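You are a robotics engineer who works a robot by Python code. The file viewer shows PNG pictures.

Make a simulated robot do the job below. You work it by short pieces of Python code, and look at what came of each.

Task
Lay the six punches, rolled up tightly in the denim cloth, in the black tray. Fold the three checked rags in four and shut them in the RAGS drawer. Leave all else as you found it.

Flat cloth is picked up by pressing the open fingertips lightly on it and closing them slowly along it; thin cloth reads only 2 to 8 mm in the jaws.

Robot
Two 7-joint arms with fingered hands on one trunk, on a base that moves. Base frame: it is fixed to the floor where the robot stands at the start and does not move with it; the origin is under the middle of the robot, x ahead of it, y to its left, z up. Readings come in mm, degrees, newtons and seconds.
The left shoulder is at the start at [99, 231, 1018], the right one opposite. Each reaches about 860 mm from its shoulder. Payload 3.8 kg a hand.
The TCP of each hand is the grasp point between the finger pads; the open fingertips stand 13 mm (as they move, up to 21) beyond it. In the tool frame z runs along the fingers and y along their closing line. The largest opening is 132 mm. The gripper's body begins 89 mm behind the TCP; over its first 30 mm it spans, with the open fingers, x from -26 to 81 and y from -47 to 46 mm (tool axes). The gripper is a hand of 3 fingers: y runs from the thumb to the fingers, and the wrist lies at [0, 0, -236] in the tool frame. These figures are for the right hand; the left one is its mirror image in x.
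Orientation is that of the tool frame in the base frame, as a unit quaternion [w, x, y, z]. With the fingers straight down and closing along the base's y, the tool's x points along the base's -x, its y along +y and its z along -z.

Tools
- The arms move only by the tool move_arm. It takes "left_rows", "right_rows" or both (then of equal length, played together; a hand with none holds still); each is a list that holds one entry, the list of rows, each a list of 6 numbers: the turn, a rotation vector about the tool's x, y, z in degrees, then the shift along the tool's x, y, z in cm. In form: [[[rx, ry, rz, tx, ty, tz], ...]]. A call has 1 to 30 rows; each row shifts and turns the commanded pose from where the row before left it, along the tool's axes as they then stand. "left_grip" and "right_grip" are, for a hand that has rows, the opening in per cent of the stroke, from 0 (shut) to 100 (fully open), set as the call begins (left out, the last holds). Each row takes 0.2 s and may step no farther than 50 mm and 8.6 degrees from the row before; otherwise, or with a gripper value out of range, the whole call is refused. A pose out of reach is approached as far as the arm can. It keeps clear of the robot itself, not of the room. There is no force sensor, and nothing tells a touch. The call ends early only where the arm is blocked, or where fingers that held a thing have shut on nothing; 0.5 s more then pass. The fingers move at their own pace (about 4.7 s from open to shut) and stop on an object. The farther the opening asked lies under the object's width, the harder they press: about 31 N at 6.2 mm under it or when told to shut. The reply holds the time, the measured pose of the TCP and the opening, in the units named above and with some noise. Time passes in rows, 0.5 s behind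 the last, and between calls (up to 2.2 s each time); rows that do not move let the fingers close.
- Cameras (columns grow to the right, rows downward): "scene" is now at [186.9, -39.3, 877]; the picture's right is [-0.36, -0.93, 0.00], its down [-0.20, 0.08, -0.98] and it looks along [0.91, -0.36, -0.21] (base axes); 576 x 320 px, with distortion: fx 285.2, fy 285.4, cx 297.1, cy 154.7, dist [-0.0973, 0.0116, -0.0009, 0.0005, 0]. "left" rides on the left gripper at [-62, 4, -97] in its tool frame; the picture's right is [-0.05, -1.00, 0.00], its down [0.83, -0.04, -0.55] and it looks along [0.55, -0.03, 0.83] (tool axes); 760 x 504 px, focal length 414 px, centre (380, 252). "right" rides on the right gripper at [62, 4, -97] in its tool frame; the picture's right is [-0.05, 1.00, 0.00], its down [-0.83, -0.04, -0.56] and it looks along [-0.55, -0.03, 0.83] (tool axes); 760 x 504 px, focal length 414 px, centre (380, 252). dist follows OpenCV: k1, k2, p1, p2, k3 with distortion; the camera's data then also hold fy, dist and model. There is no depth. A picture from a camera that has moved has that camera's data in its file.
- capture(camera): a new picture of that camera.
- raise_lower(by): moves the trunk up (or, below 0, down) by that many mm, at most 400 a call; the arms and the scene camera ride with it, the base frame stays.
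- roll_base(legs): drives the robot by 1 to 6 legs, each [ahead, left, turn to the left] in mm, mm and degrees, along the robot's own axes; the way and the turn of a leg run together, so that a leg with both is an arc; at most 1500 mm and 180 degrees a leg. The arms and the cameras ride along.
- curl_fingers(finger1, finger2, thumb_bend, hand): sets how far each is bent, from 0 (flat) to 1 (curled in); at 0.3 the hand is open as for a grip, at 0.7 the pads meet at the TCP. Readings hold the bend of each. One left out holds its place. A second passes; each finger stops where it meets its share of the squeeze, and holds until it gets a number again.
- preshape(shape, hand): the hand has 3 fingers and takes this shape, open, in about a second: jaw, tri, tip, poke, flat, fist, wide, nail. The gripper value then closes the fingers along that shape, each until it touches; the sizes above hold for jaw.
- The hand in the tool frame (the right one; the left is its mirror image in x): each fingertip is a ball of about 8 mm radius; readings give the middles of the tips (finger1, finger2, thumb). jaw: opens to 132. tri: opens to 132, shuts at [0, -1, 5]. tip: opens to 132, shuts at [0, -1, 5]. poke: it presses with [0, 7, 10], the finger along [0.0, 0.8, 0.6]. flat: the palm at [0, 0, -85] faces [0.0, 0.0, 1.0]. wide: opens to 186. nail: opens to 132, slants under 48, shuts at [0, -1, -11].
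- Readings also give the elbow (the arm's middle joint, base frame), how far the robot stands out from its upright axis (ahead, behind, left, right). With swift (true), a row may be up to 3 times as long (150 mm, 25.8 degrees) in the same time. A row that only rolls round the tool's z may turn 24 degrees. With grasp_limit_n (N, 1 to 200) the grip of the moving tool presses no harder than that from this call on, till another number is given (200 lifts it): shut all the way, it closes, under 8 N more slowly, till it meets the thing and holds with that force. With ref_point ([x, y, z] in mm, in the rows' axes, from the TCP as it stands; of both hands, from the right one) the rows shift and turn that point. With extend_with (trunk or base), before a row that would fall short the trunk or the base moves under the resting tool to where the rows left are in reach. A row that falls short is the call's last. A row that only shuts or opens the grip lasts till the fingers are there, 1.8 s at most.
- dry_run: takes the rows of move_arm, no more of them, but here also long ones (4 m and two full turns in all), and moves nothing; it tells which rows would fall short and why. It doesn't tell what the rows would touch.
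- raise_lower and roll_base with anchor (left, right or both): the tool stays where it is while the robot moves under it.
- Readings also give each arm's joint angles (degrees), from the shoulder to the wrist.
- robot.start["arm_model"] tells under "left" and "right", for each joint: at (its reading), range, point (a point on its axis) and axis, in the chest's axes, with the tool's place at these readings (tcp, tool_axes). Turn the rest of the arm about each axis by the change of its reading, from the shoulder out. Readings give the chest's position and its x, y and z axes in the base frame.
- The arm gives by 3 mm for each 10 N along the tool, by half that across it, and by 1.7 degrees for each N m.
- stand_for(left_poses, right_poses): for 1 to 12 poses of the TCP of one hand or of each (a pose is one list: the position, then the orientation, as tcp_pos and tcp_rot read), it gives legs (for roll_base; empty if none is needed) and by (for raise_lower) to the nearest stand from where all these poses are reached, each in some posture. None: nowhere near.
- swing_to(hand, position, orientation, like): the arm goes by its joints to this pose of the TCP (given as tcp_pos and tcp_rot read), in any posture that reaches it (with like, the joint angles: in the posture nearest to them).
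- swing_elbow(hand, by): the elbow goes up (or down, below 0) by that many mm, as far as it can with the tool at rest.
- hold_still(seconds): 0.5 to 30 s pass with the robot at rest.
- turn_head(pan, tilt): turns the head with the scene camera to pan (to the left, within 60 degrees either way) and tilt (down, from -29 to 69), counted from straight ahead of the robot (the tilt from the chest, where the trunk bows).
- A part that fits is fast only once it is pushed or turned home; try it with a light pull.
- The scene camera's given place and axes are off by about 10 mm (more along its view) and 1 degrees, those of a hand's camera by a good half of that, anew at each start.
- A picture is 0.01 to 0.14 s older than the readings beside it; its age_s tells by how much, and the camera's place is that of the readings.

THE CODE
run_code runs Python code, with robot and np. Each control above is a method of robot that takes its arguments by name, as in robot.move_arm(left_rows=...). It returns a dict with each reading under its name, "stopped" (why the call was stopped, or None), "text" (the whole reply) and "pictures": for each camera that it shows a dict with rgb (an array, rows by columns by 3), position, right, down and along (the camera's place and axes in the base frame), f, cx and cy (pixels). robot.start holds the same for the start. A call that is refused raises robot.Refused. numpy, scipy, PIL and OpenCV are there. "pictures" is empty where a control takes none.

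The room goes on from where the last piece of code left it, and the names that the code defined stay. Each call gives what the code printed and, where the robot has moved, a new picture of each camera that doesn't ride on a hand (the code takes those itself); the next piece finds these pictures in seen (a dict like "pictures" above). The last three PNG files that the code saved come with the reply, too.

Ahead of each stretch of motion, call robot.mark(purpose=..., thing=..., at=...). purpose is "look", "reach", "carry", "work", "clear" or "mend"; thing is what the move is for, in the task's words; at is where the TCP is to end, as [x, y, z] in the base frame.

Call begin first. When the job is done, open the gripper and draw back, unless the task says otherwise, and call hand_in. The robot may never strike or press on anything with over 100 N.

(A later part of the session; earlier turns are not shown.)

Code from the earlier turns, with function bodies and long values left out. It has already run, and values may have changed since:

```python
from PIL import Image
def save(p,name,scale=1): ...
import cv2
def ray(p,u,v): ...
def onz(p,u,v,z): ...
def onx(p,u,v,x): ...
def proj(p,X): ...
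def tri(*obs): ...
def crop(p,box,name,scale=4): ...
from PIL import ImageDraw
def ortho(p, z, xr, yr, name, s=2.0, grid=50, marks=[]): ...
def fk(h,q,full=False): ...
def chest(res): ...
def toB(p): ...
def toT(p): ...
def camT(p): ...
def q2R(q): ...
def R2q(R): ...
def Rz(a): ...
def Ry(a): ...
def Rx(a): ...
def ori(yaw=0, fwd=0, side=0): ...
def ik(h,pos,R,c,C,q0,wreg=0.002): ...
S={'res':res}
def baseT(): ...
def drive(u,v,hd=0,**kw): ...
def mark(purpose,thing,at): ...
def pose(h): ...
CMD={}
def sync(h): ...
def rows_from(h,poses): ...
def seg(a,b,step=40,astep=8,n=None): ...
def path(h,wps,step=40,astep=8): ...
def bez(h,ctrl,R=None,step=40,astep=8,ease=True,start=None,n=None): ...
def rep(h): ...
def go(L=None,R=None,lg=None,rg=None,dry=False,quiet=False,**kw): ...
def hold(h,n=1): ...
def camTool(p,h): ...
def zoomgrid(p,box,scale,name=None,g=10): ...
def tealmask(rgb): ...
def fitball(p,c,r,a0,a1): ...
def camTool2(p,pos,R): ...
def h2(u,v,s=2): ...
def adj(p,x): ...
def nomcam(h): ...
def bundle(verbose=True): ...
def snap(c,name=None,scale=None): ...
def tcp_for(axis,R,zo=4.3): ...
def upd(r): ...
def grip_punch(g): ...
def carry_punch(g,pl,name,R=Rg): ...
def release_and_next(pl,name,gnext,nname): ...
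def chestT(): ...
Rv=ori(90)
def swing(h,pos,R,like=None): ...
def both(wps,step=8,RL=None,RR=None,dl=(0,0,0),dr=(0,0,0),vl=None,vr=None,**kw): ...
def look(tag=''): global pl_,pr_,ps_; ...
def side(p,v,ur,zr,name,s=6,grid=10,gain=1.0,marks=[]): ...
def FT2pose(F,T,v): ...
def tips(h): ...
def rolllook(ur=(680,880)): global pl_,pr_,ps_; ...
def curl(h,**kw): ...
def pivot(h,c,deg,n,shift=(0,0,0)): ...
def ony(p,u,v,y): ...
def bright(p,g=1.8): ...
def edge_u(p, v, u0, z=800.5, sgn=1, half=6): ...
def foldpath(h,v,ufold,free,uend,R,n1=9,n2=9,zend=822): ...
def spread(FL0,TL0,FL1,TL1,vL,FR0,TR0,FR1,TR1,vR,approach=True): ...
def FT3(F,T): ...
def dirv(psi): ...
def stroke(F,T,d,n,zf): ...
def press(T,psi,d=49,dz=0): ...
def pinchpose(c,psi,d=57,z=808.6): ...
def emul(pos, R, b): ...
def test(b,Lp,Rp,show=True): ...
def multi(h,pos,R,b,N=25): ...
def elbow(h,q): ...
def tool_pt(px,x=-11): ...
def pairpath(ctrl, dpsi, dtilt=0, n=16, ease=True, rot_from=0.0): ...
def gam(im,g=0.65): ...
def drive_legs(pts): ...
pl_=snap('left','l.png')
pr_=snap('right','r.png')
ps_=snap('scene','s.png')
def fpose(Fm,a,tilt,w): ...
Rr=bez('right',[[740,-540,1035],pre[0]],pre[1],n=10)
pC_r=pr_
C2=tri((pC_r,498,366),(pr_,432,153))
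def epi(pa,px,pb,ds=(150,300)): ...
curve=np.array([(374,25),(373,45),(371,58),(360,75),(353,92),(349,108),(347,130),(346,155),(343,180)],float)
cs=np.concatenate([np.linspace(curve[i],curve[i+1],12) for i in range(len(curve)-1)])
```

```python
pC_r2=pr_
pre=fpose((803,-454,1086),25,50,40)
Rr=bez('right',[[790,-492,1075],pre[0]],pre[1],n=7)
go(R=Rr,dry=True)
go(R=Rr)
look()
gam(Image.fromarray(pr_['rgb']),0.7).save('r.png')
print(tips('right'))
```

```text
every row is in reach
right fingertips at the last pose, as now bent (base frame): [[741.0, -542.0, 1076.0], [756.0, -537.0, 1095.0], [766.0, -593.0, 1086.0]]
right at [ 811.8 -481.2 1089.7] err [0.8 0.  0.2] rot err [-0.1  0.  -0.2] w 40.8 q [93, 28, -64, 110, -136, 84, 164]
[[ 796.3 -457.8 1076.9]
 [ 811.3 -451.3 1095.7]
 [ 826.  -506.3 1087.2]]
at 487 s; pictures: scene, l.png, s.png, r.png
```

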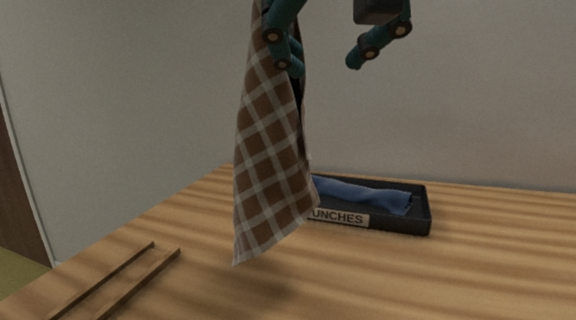

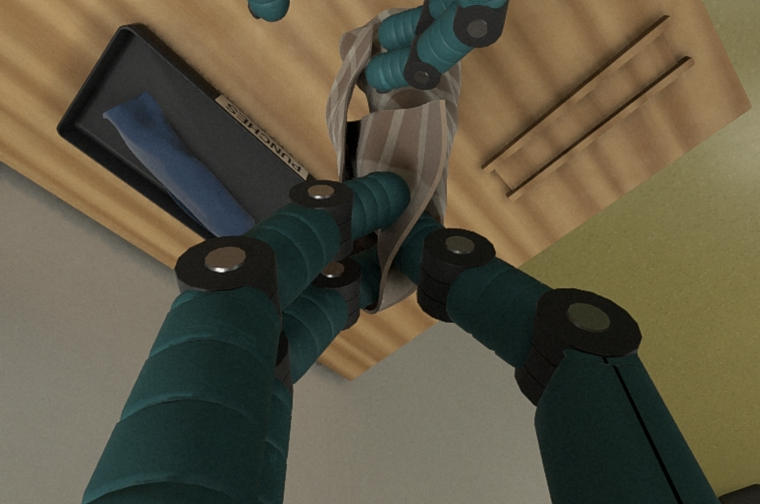

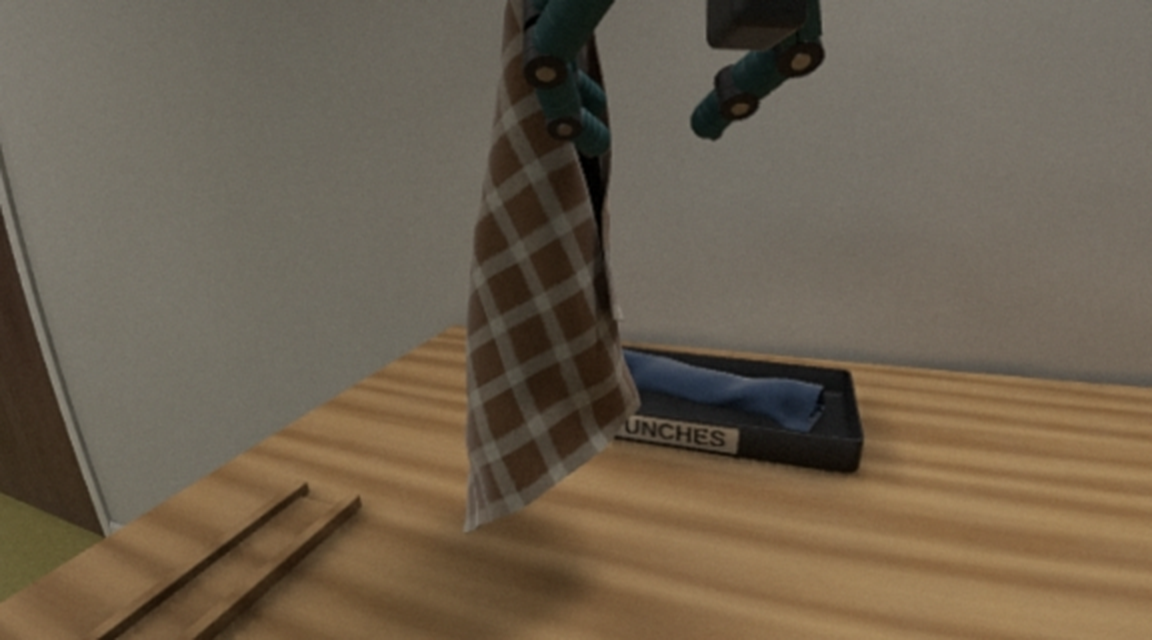

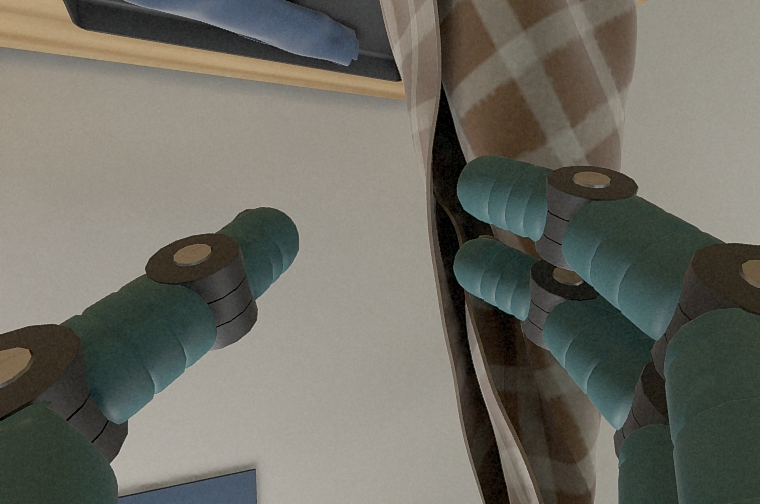

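```python
a_=gam(zoomgrid(pr_,(390,60,570,504),2,None,g=20),0.5); b_=gam(zoomgrid(pC_r2,(400,280,580,504),4,None,g=20),0.5)
im=Image.new('RGB',(a_.width+b_.width,max(a_.height,b_.height))); im.paste(a_,(0,0)); im.paste(b_,(a_.width,0)); im.save('z.png')
for px in [(434,140),(432,200),(442,290),(447,208),(466,245),(468,310)]:
    print(px,epi(pr_,px,pC_r2,(110,170)))
```

```text
(434, 140) [(110, [454, 376], [805, -467, 1063]), (120, [455, 366], [812, -462, 1060]), (130, [455, 358], [820, -458, 1056]), (140, [455, 350], [828, -453, 1052]), (150, [455, 344], [836, -448, 1049]), (160, [455, 339], [844, -443, 1045]), (170, [455, 334], [852, -438, 1041])]
(432, 200) [(110, [455, 431], [809, -466, 1078]), (120, [455, 421], [817, -461, 1075]), (130, [455, 413], [826, -456, 1073]), (140, [455, 406], [834, -451, 1071]), (150, [456, 400], [843, -446, 1068]), (160, [456, 395], [851, -441, 1066]), (170, [456, 390], [859, -437, 1064])]
(442, 290) [(110, [468, 526], [811, -463, 1101]), (120, [469, 517], [820, -458, 1101]), (130, [469, 509], [828, -453, 1101]), (140, [469, 502], [837, -448, 1100]), (150, [469, 496], [845, -443, 1100]), (160, [470, 491], [854, -437, 1100]), (170, [470, 486], [862, -432, 1100])]
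(447, 208) [(110, [469, 439], [808, -463, 1080]), (120, [470, 430], [816, -457, 1078]), (130, [470, 422], [824, -452, 1076]), (140, [470, 415], [832, -447, 1073]), (150, [470, 409], [841, -442, 1071]), (160, [471, 403], [849, -436, 1069]), (170, [471, 398], [857, -431, 1067])]
(466, 245) [(110, [489, 478], [807, -458, 1090]), (120, [490, 469], [815, -452, 1088]), (130, [490, 461], [823, -447, 1087]), (140, [491, 454], [831, -441, 1086]), (150, [491, 448], [839, -435, 1085]), (160, [491, 442], [847, -430, 1083]), (170, [492, 437], [856, -424, 1082])]
(468, 310) [(110, [495, 551], [808, -458, 1106]), (120, [496, 542], [816, -452, 1107]), (130, [496, 534], [824, -447, 1107]), (140, [497, 527], [832, -441, 1107]), (150, [497, 521], [840, -435, 1107]), (160, [498, 515], [849, -430, 1108]), (170, [498, 511], [857, -424, 1108])]
at 487 s; pictures: z.png
```

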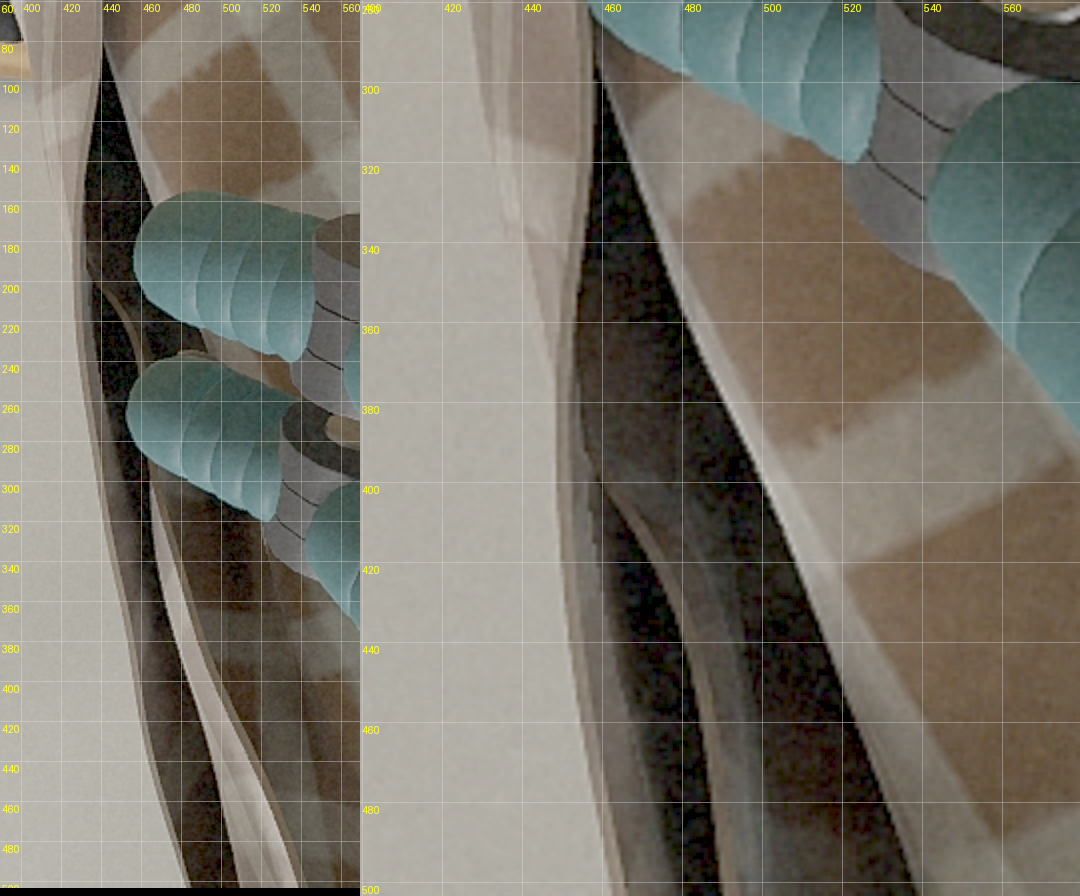

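```python
g1=fpose((830,-446,1074),25,50,40)
go(R=seg(CMD['right'],g1,n=5))
look()
gam(Image.fromarray(pr_['rgb']),0.6).save('r.png')
print(tips('right'))
```

```text
right at [ 838.6 -472.5 1076.2] err [ 0.6  0.7 -1.3] rot err [-0.1  0.  -0.2] w 40.8 q [92, 27, -65, 104, -137, 80, 161]
[[ 823.1 -449.1 1063.4]
 [ 838.1 -442.6 1082.2]
 [ 852.8 -497.6 1073.7]]
at 489 s; pictures: scene, l.png, s.png, r.png
```

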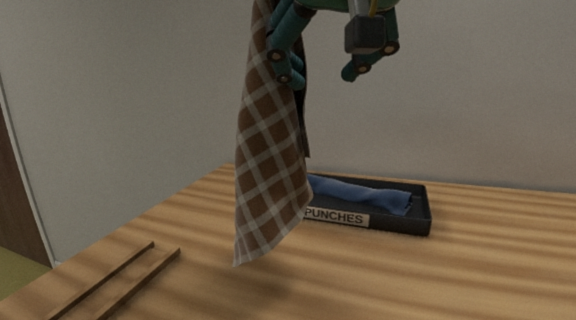

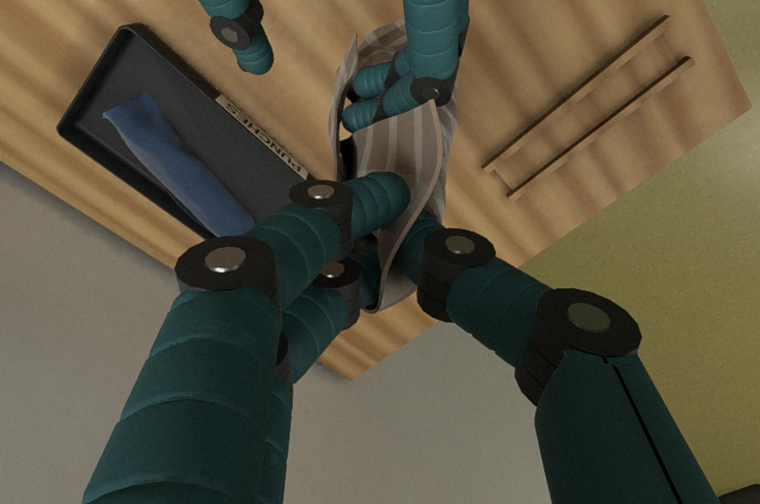

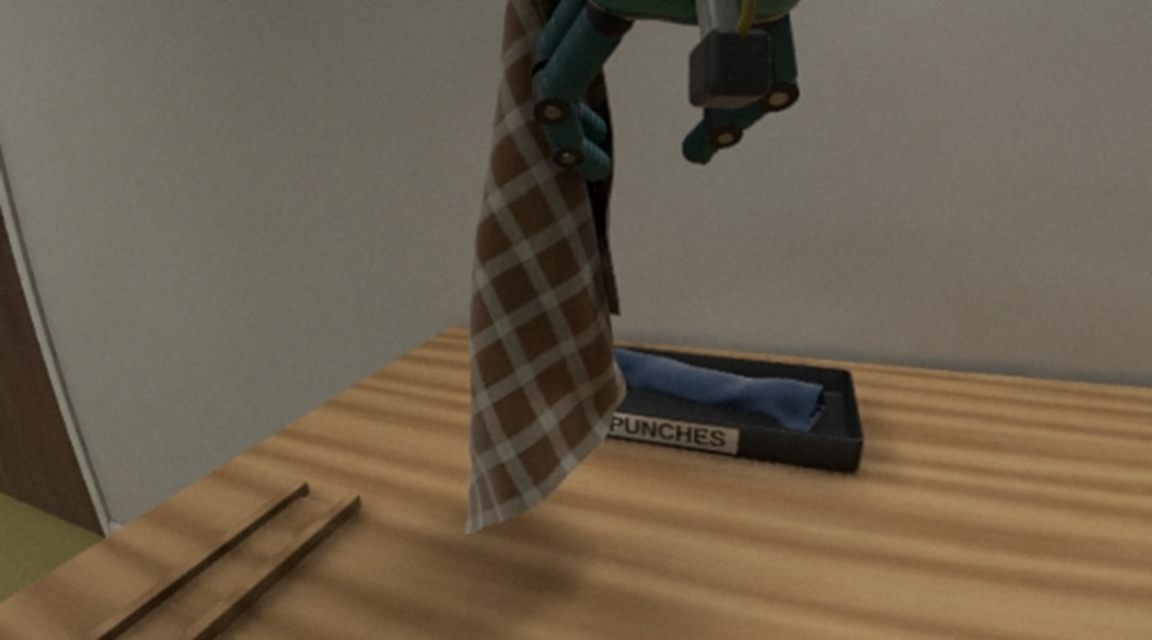

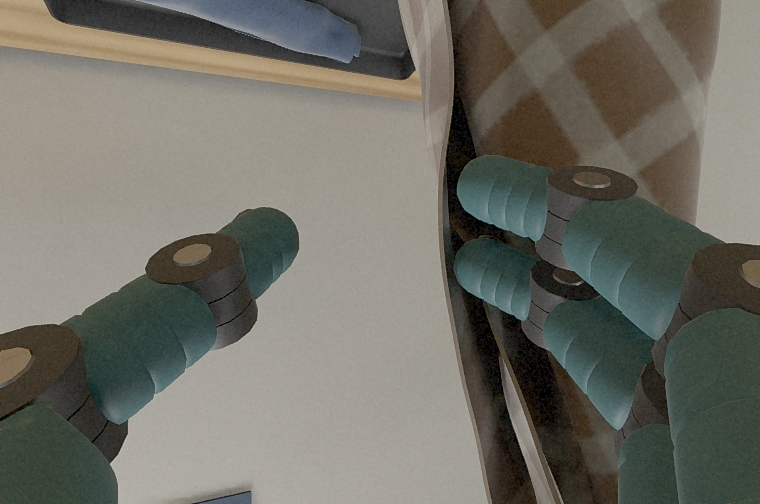

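```python
gam(zoomgrid(pl_,(320,20,420,190),6,None),0.7).save('z1.png')
t=tips('right'); print('tips proj',np.round(proj(pl_,t),1))
for px,z in [((357,35),987),((357,58),1017),((349,82),1045),((343,105),1070),((341,140),1100)]:
    print(px,onz(pl_,*px,z))
print('seen tips',onz(pl_,367,82,t[0][2]),onz(pl_,355,118,t[1][2]),onz(pl_,258,58,t[2][2]))
```

```text
tips proj [[384.7  89.2]
 [373.2 127.3]
 [276.2  65.8]]
(357, 35) [ 823.3 -475.5  987. ]
(357, 58) [ 829.3 -467.6 1017. ]
(349, 82) [ 837.9 -463.8 1045. ]
(343, 105) [ 843.9 -460.2 1070. ]
(341, 140) [ 849.8 -452.9 1100. ]
seen tips [ 827.3 -458.5 1063.4] [ 841.4 -452.7 1082.2] [ 856.4 -506.3 1073.7]
at 489 s; pictures: z1.png
```

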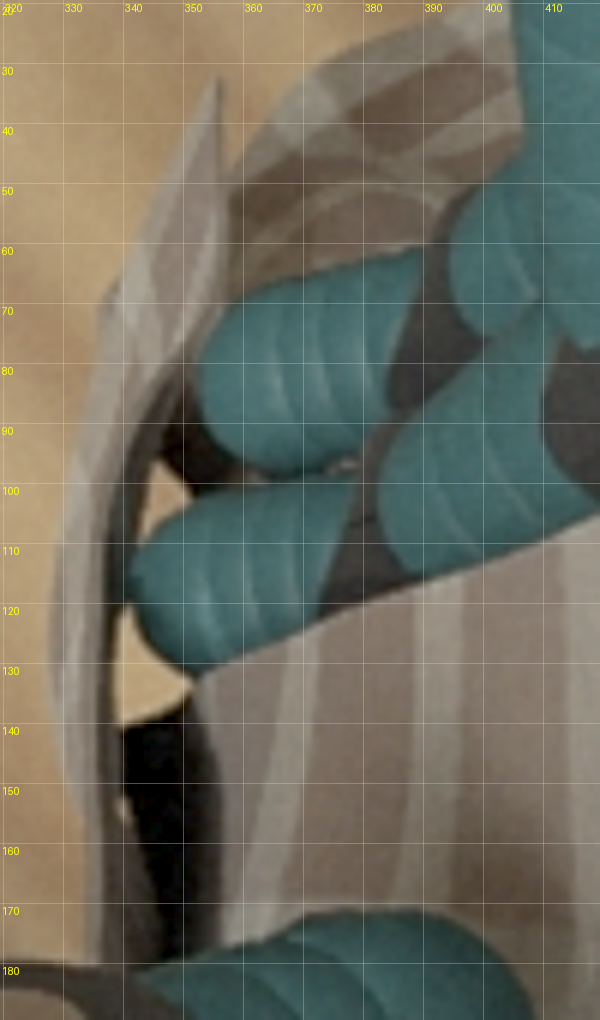

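```python
g2=fpose((838,-447,1043),25,50,40); g3=fpose((839,-456,1020),25,50,40)
go(R=seg(CMD['right'],g2,n=4)+seg(g2,g3,n=3))
look()
gam(Image.fromarray(pr_['rgb']),0.6).save('r.png')
gam(zoomgrid(pl_,(300,0,420,190),5,None),0.7).save('z1.png')
print(tips('right'))
```

```text
right at [ 848.1 -482.9 1022.9] err [ 1.1  0.3 -0.6] rot err [-0.   0.1 -0.2] w 40.8 q [87, 27, -69, 104, -143, 75, 162]
[[ 832.6 -459.5 1010.1]
 [ 847.6 -453.  1028.9]
 [ 862.4 -508.  1020.3]]
at 492 s; pictures: scene, s.png, r.png, z1.png
```

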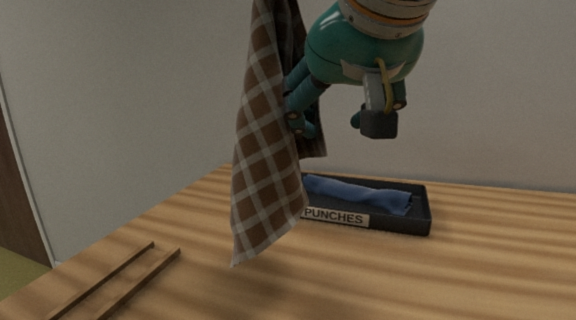

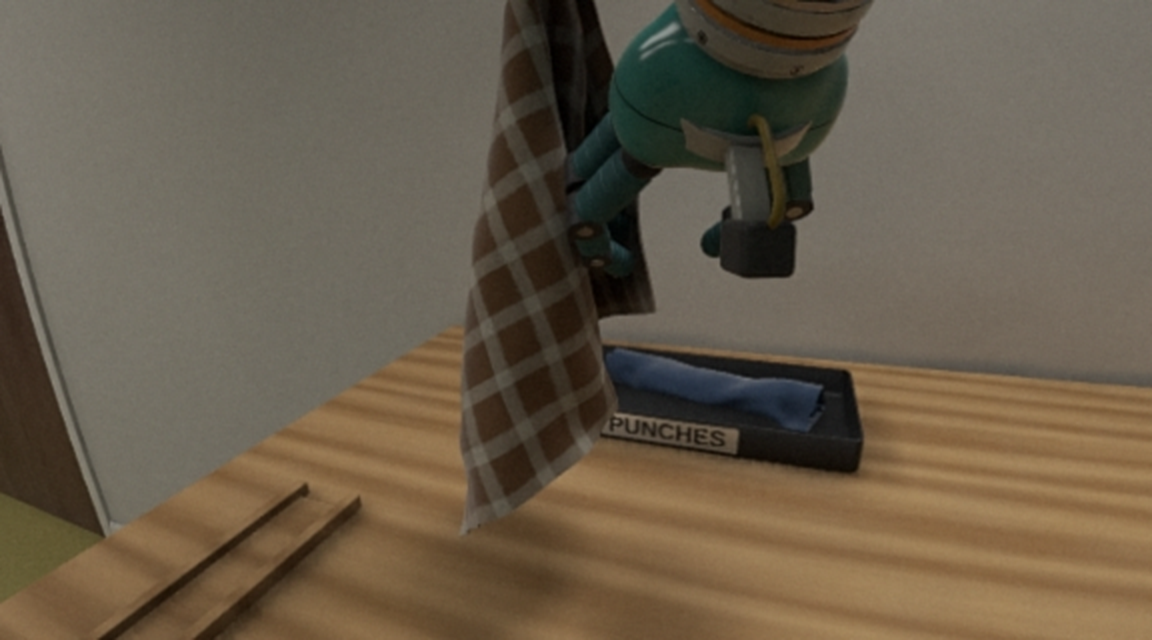

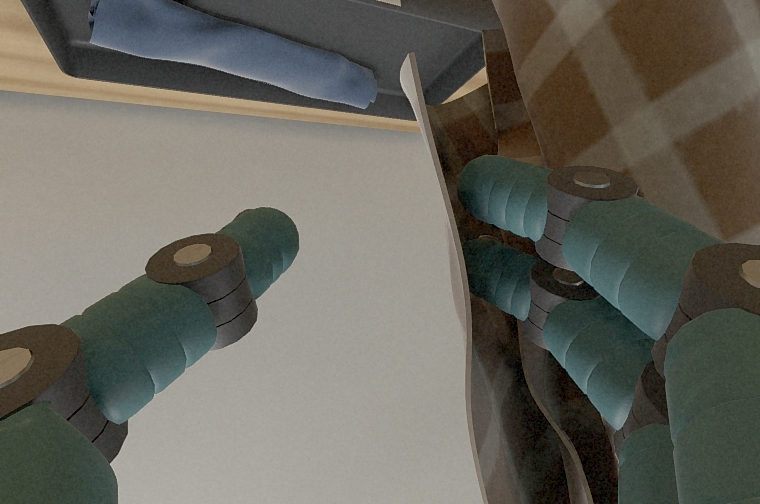

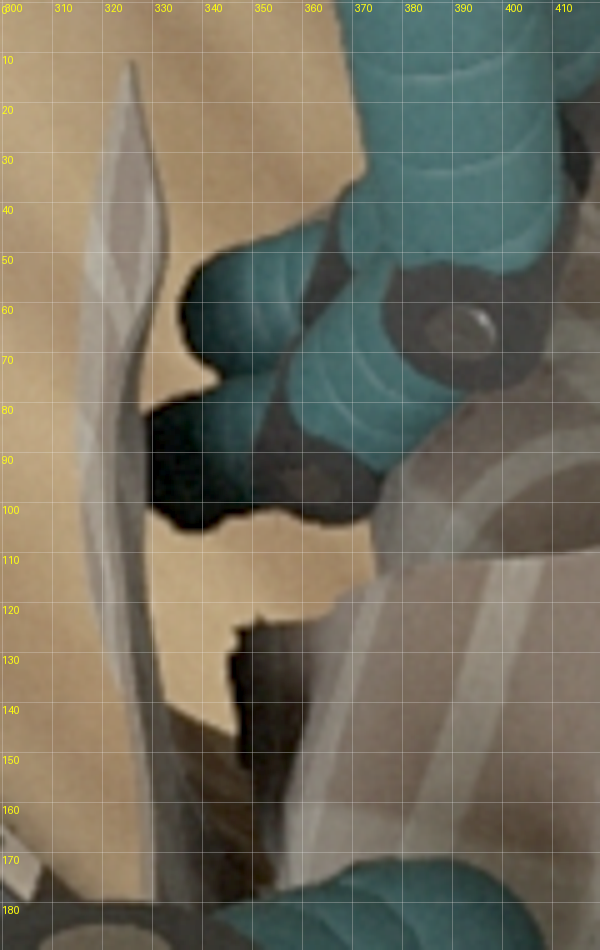

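```python
p_,R_=CMD['right']
tgt=(p_+R_@np.array([0,12,0])+dirv(35)*7+[0,0,-4],R_)
go(R=seg(CMD['right'],tgt,n=7)+[tgt]*2,rg=0,grasp_limit_n=20)
print(S['res']['right_fingertips'])
look()
gam(Image.fromarray(pr_['rgb']),0.6).save('r.png')
```

```text
right at [ 848.1 -467.5 1018.9] err [ 0.4  0.9 -0.6] rot err [-0.1 -0.  -0.1] w 0.0 q [87, 25, -70, 102, -144, 75, 162]
[[11.7, 6.3, 7.2], [-11.6, 3.5, 6.9], [-0.3, -8.3, 5.8]]
at 496 s; pictures: scene, l.png, s.png, r.png
```

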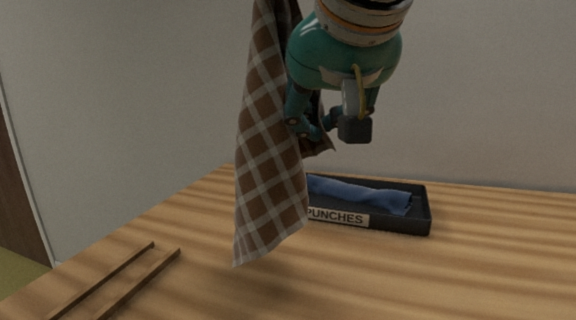

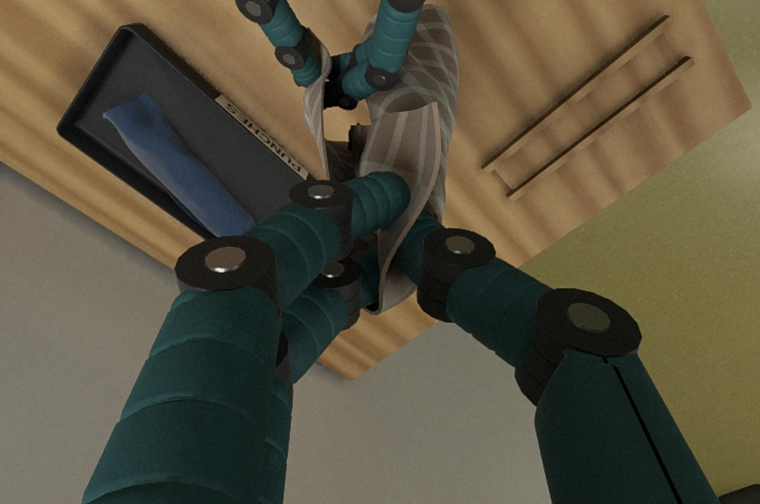

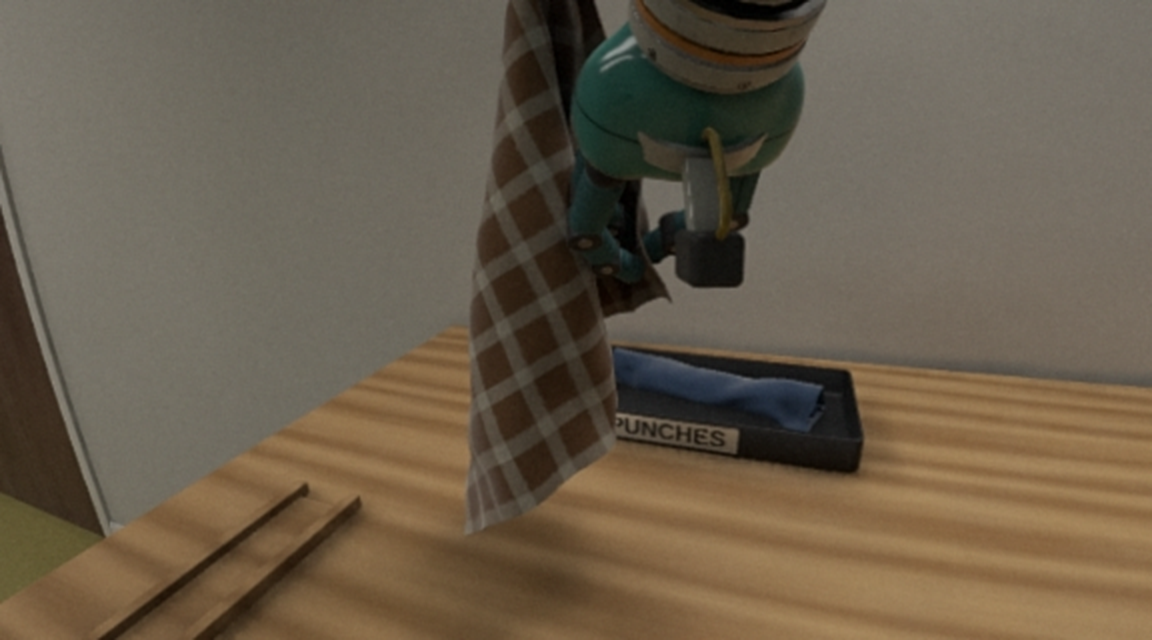

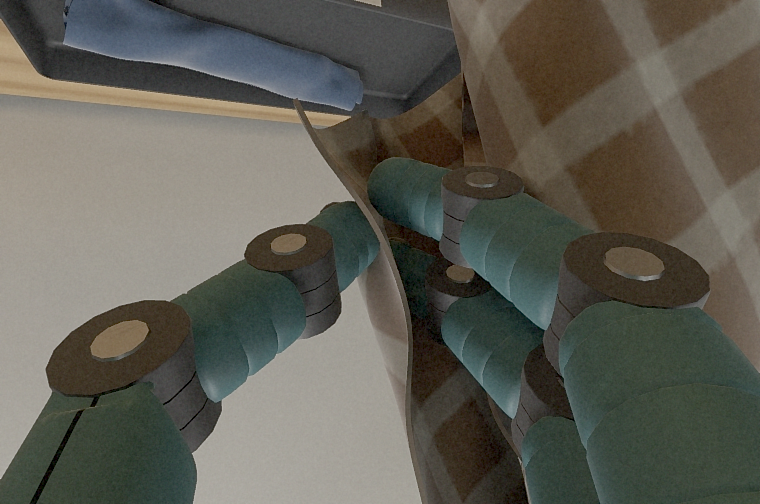

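```python
Ll=bez('left',[[815,-435,1195],[740,-465,1150]],Rv,n=23)
Rr=bez('right',[[845,-580,1030],[790,-670,1090],[740,-683,1150]],Rv,n=23)
print([int(np.linalg.norm(a[0]-b_[0])) for a,b_ in zip(Ll,Rr)])
mark('work','brown rag',Ll[-1][0])
go(L=Ll,R=Rr,dry=True)
```

```text
[184, 184, 184, 184, 185, 185, 186, 188, 190, 192, 194, 197, 200, 202, 205, 208, 210, 212, 214, 215, 216, 217, 218]
every row is in reach
left fingertips at the last pose, as now bent (base frame): [[680.0, -531.0, 1142.0], [682.0, -555.0, 1144.0], [688.0, -544.0, 1145.0]]
right fingertips at the last pose, as now bent (base frame): [[654.0, -771.0, 1143.0], [661.0, -747.0, 1143.0], [668.0, -760.0, 1145.0]]
at 496 s; pictures: scene
```

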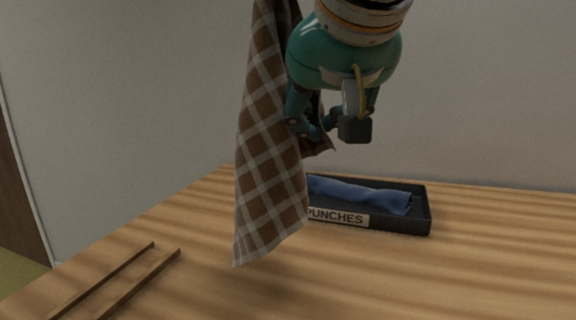

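```python
go(L=Ll,R=Rr)
r=upd(robot.turn_head(pan=0,tilt=22))
look()
```

```text
left at [ 740.5 -467.2 1149.9] err [ 0.5 -2.2 -0.1] rot err [-0.2 -0.  -0. ] w 0.0 q [121, 60, -87, 100, -60, 90, 65]
right at [ 740.1 -681.  1150. ] err [0.1 2.  0. ] rot err [-0.   0.2  0.3] w 0.0 q [108, 51, -66, 97, -69, 102, 71]
at 503 s; pictures: scene, l.png, r.png, s.png
```

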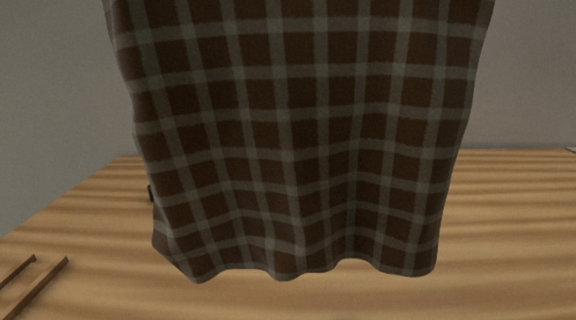

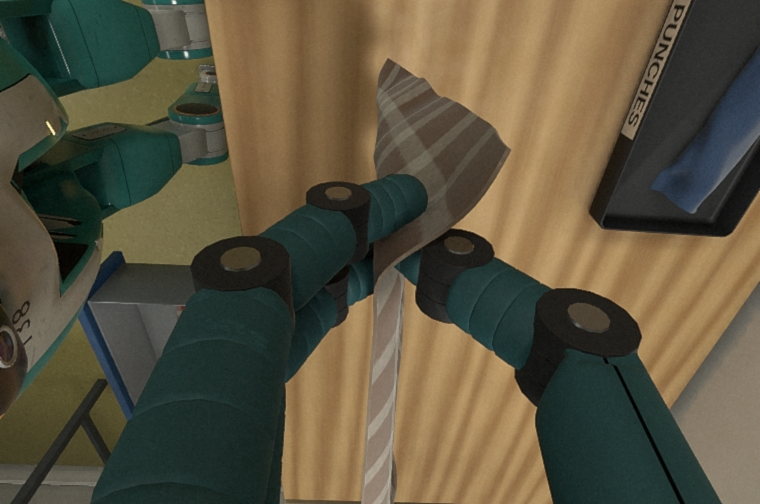

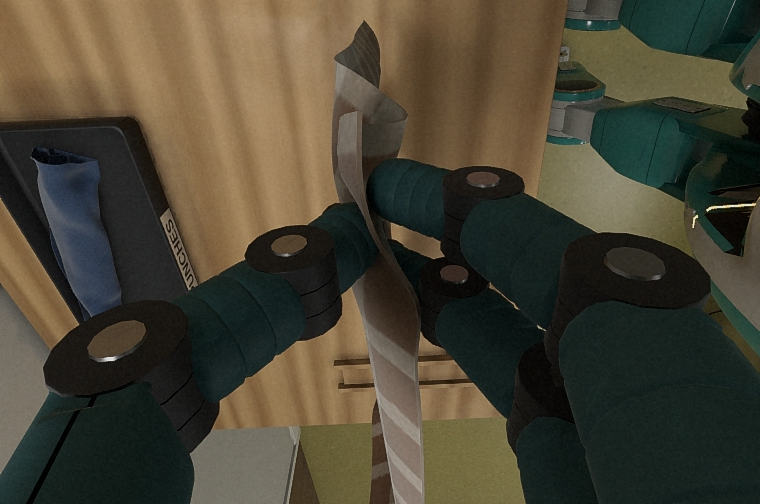

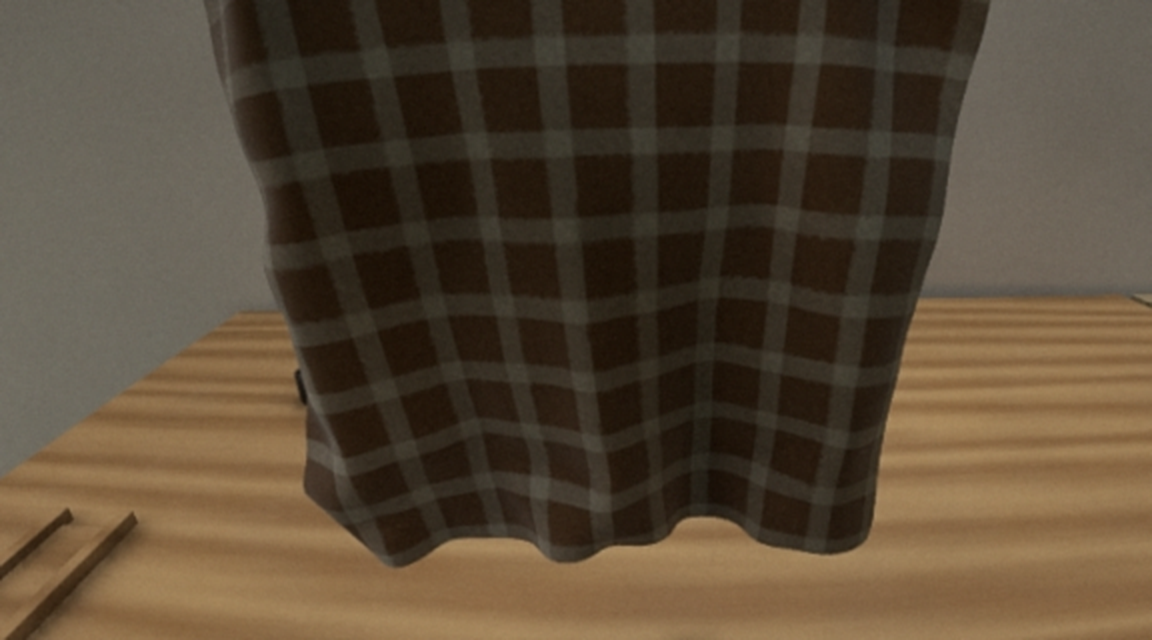

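```python
def front(p,u,vr,zr,name,s=3,grid=20,g=0.6):
    vs=np.arange(vr[1],vr[0],-1/s); zs=np.arange(zr[1],zr[0],-1/s); Zg,V=np.meshgrid(zs,vs,indexing='ij')
    uv=proj(p,np.stack([np.full(V.size,u),V.ravel(),Zg.ravel()],1)).reshape(V.shape+(2,)).astype(np.float32)
    im=gam(Image.fromarray(cv2.remap(p['rgb'],uv[...,0],uv[...,1],cv2.INTER_CUBIC)),g); d=ImageDraw.Draw(im,'RGBA')
    for v in np.arange(np.ceil(vr[0]/grid)*grid,vr[1],grid):
        X=(vr[1]-v)*s; d.line([(X,0),(X,im.height)],fill=(255,255,255,50)); d.text((X+2,2),str(int(v)),fill=(255,255,0))
    for z in np.arange(np.ceil(zr[0]/grid)*grid,zr[1],grid):
        Y=(zr[1]-z)*s; d.line([(0,Y),(im.width,Y)],fill=(255,255,255,50)); d.text((2,Y-11),str(int(z)),fill=(255,255,0))
    im.save(name)
front(ps_,742,(-760,-390),(830,1170),'f.png')
```

```text
at 503 s; pictures: f.png
```

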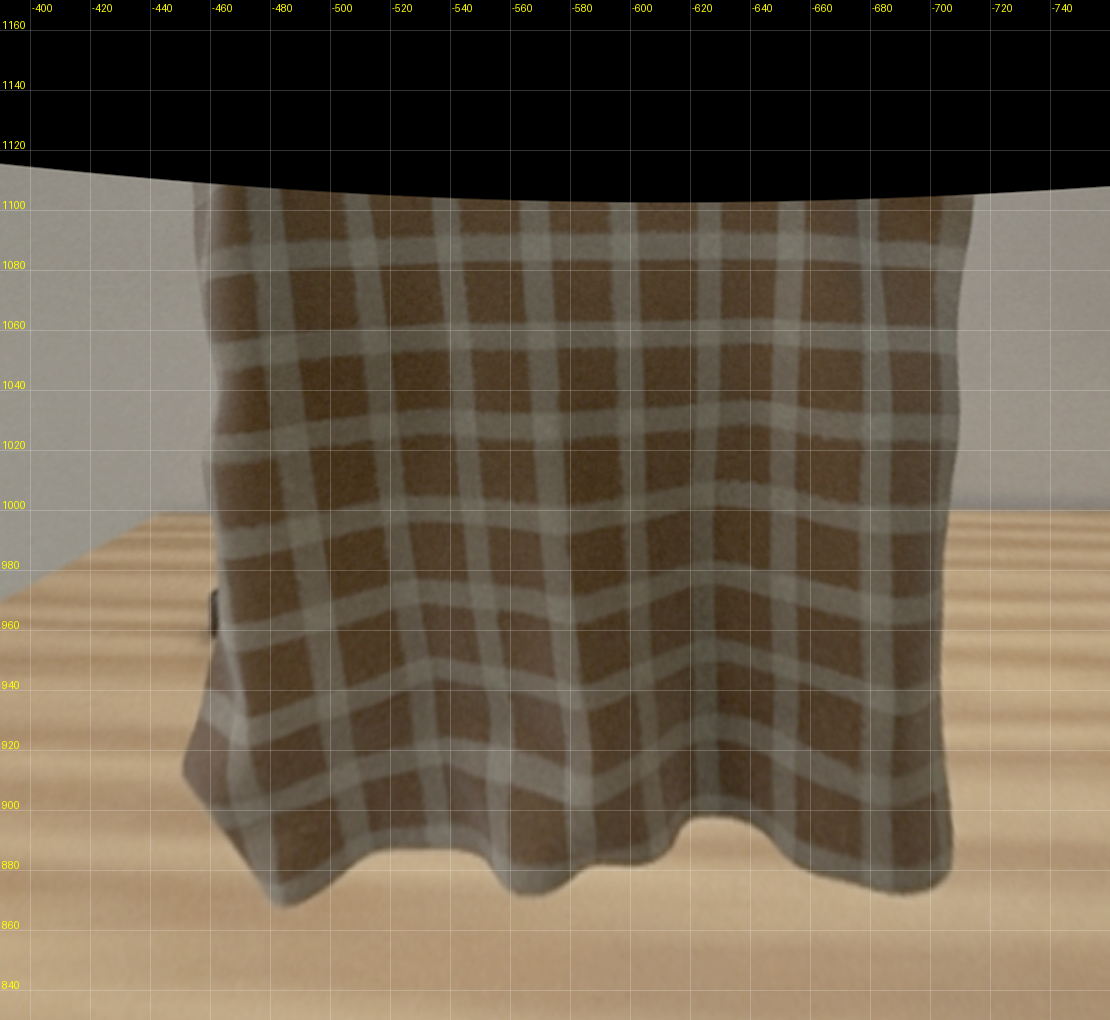

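```python
mark('work','brown rag',[740,-468,935])
r=drive(185,-578,0); print(r['stopped']); sync('left'); sync('right'); rep('left'); rep('right')
vl,vr=-466,-676
Ll=bez('left',[[520,vl,1150],[515,vl,1090],[520,vl,975]],Rv,n=12)
Rr=bez('right',[[520,vr,1150],[515,vr,1090],[520,vr,975]],Rv,n=12)
go(L=Ll,R=Rr,dry=True)
```

```text
base [ 181.5 -575.2   -0.3]
None
left at [ 597.7 -457.2 1149.2] err [0. 0. 0.] rot err [0. 0. 0.] w 0.0 q [121, 60, -87, 100, -60, 90, 65]
right at [ 600.1 -670.5 1149.4] err [0. 0. 0.] rot err [0. 0. 0.] w 0.0 q [108, 51, -66, 97, -69, 102, 71]
every row is in reach
left fingertips at the last pose, as now bent (base frame): [[466.0, -508.0, 969.0], [457.0, -532.0, 969.0], [467.0, -521.0, 971.0]]
right fingertips at the last pose, as now bent (base frame): [[435.0, -740.0, 969.0], [442.0, -717.0, 969.0], [449.0, -729.0, 971.0]]
at 505 s; pictures: scene
```

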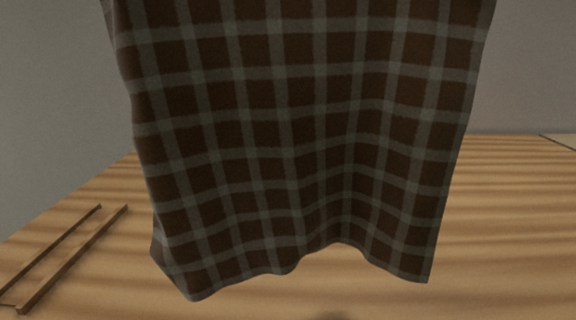

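```python
go(L=Ll,R=Rr)
r=upd(robot.turn_head(pan=0,tilt=45))
look()
```

```text
left at [ 520.  -466.7  976.2] err [ 0.  -0.7  1.2] rot err [-0.2 -0.2 -0. ] w 0.0 q [109, 58, -96, 126, -80, 70, 86]
right at [ 519.  -675.7  975.5] err [-1.   0.3  0.5] rot err [-0.2 -0.4  0.1] w 0.0 q [92, 54, -75, 124, -86, 85, 90]
at 512 s; pictures: scene, l.png, r.png, s.png
```

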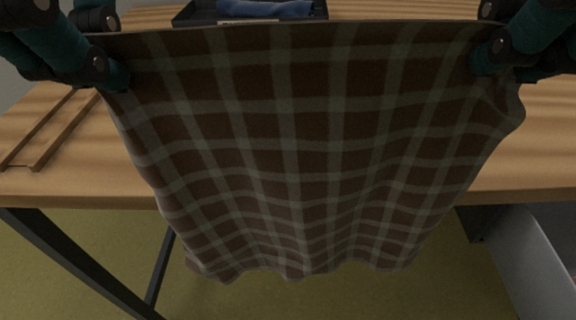

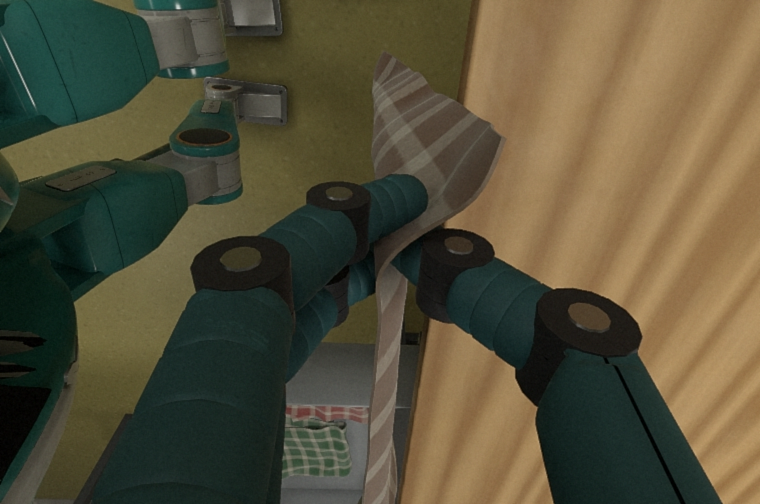

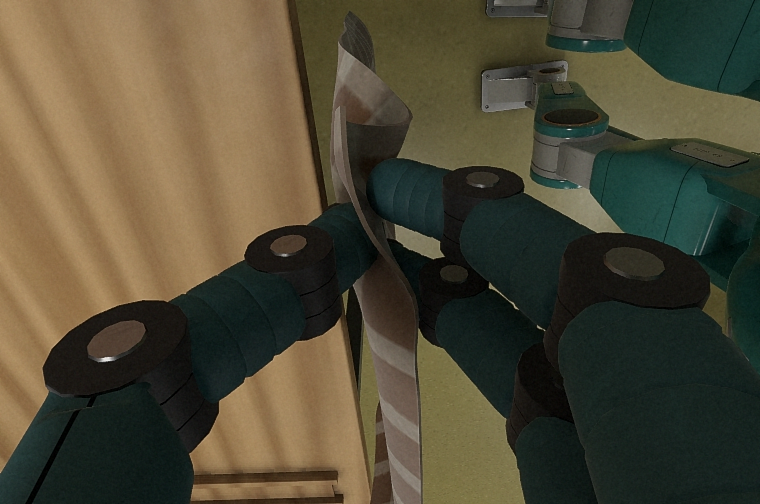

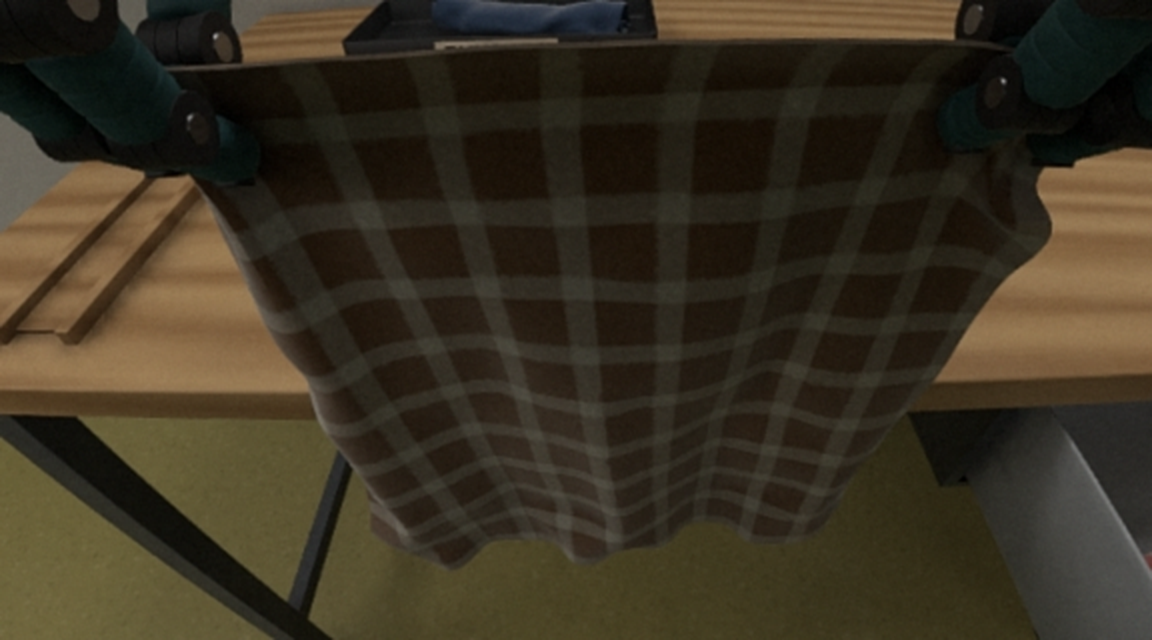

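```python
Rk=ori(90,5)
Ll=bez('left',[[535,vl,880],[640,vl,880],[745,vl,890],[748,vl,950]],Rk,n=22)
Rr=bez('right',[[535,vr,880],[640,vr,880],[745,vr,890],[748,vr,950]],Rk,n=22)
go(L=Ll,R=Rr,dry=True)
go(L=Ll,R=Rr)
look()
ortho(ps_,801,(540,780),(-760,-390),'os.png',s=3,grid=20)
```

```text
every row is in reach
left fingertips at the last pose, as now bent (base frame): [[693.0, -533.0, 945.0], [684.0, -557.0, 944.0], [693.0, -546.0, 947.0]]
right fingertips at the last pose, as now bent (base frame): [[662.0, -765.0, 943.0], [669.0, -742.0, 944.0], [676.0, -754.0, 947.0]]
left at [ 748.3 -466.5  951. ] err [ 0.3 -0.5  1. ] rot err [-0.3 -0.1 -0.1] w 0.0 q [102, 41, -95, 73, -77, 72, 50]
right at [ 747.5 -675.1  949.8] err [-0.5  0.9 -0.2] rot err [ 0.   0.1 -0.1] w 0.0 q [92, 37, -77, 71, -91, 83, 52]
at 517 s; pictures: scene, r.png, s.png, os.png
```

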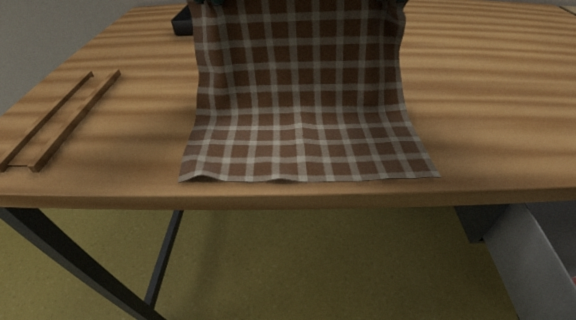

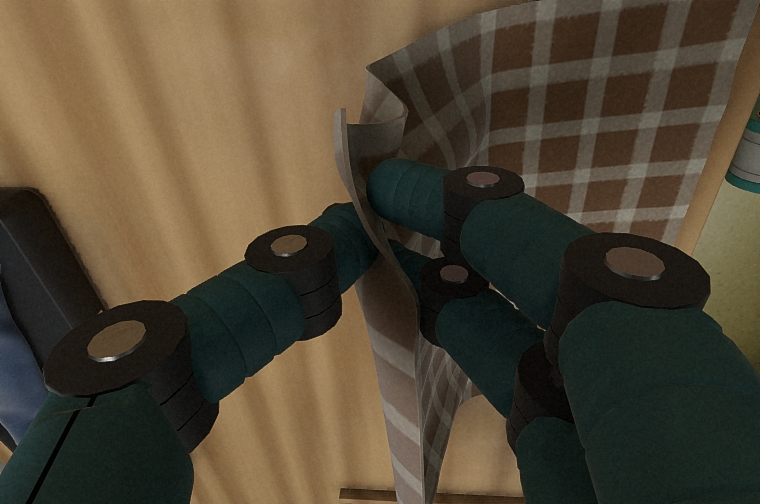

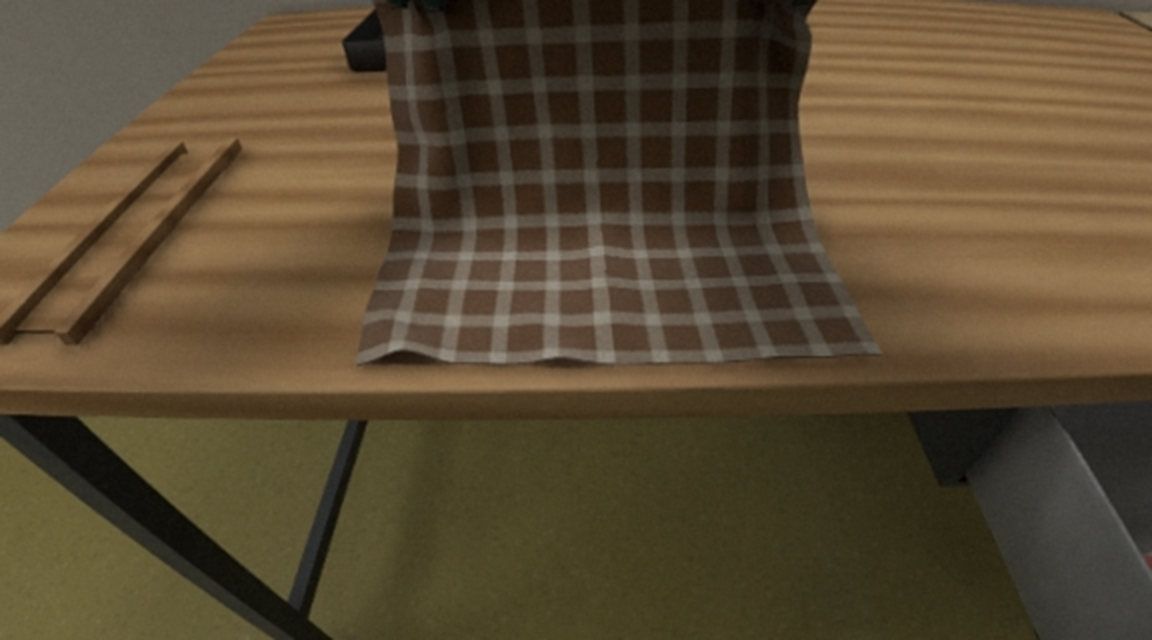

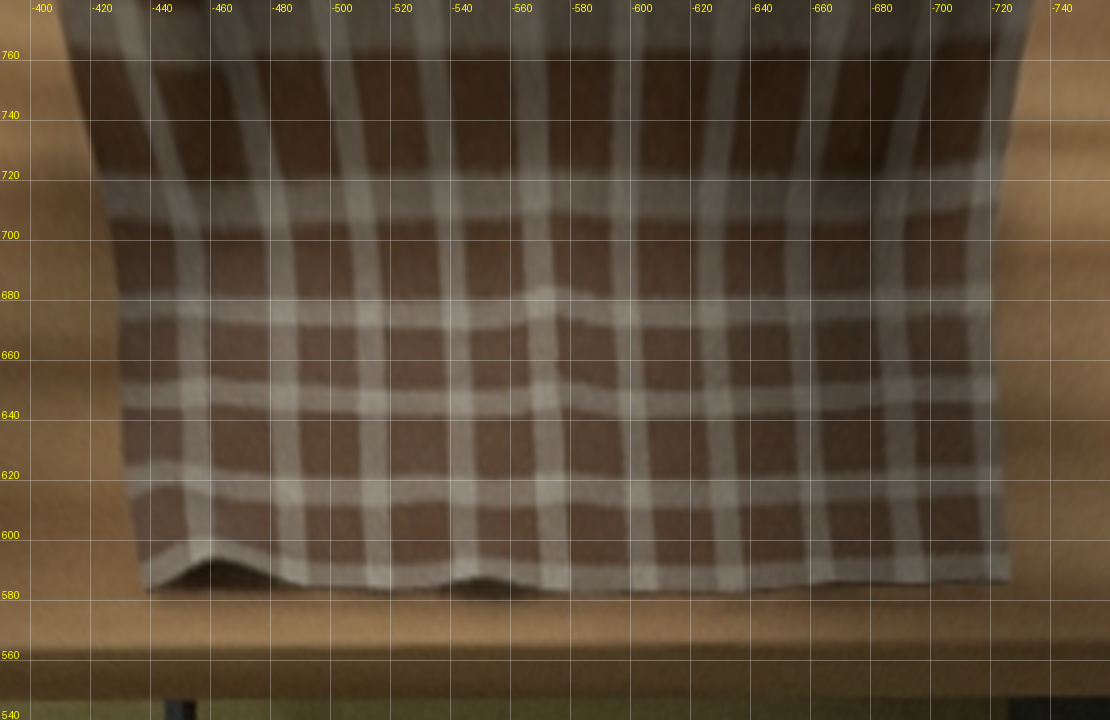

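```python
def foldback(v,tilt,uend=612,zend=836):
    a=seg(CMD['left' if v==vl else 'right'],([738,v,926],ori(90,8)),n=3)
    return a+bez('left',[[700,v,922],[640,v,880],[uend,v,zend]],ori(90,tilt),n=14,start=a[-1])
for tilt in (45,38):
    go(L=foldback(vl,tilt),R=foldback(vr,tilt),dry=True)
```

```text
every row is in reach
left fingertips at the last pose, as now bent (base frame): [[561.0, -519.0, 831.0], [555.0, -543.0, 827.0], [560.0, -531.0, 834.0]]
right fingertips at the last pose, as now bent (base frame): [[532.0, -751.0, 827.0], [538.0, -727.0, 831.0], [541.0, -739.0, 838.0]]
every row is in reach
left fingertips at the last pose, as now bent (base frame): [[561.0, -519.0, 831.0], [554.0, -542.0, 828.0], [560.0, -531.0, 834.0]]
right fingertips at the last pose, as now bent (base frame): [[531.0, -750.0, 828.0], [538.0, -727.0, 831.0], [541.0, -739.0, 837.0]]
at 517 s; pictures: scene
```

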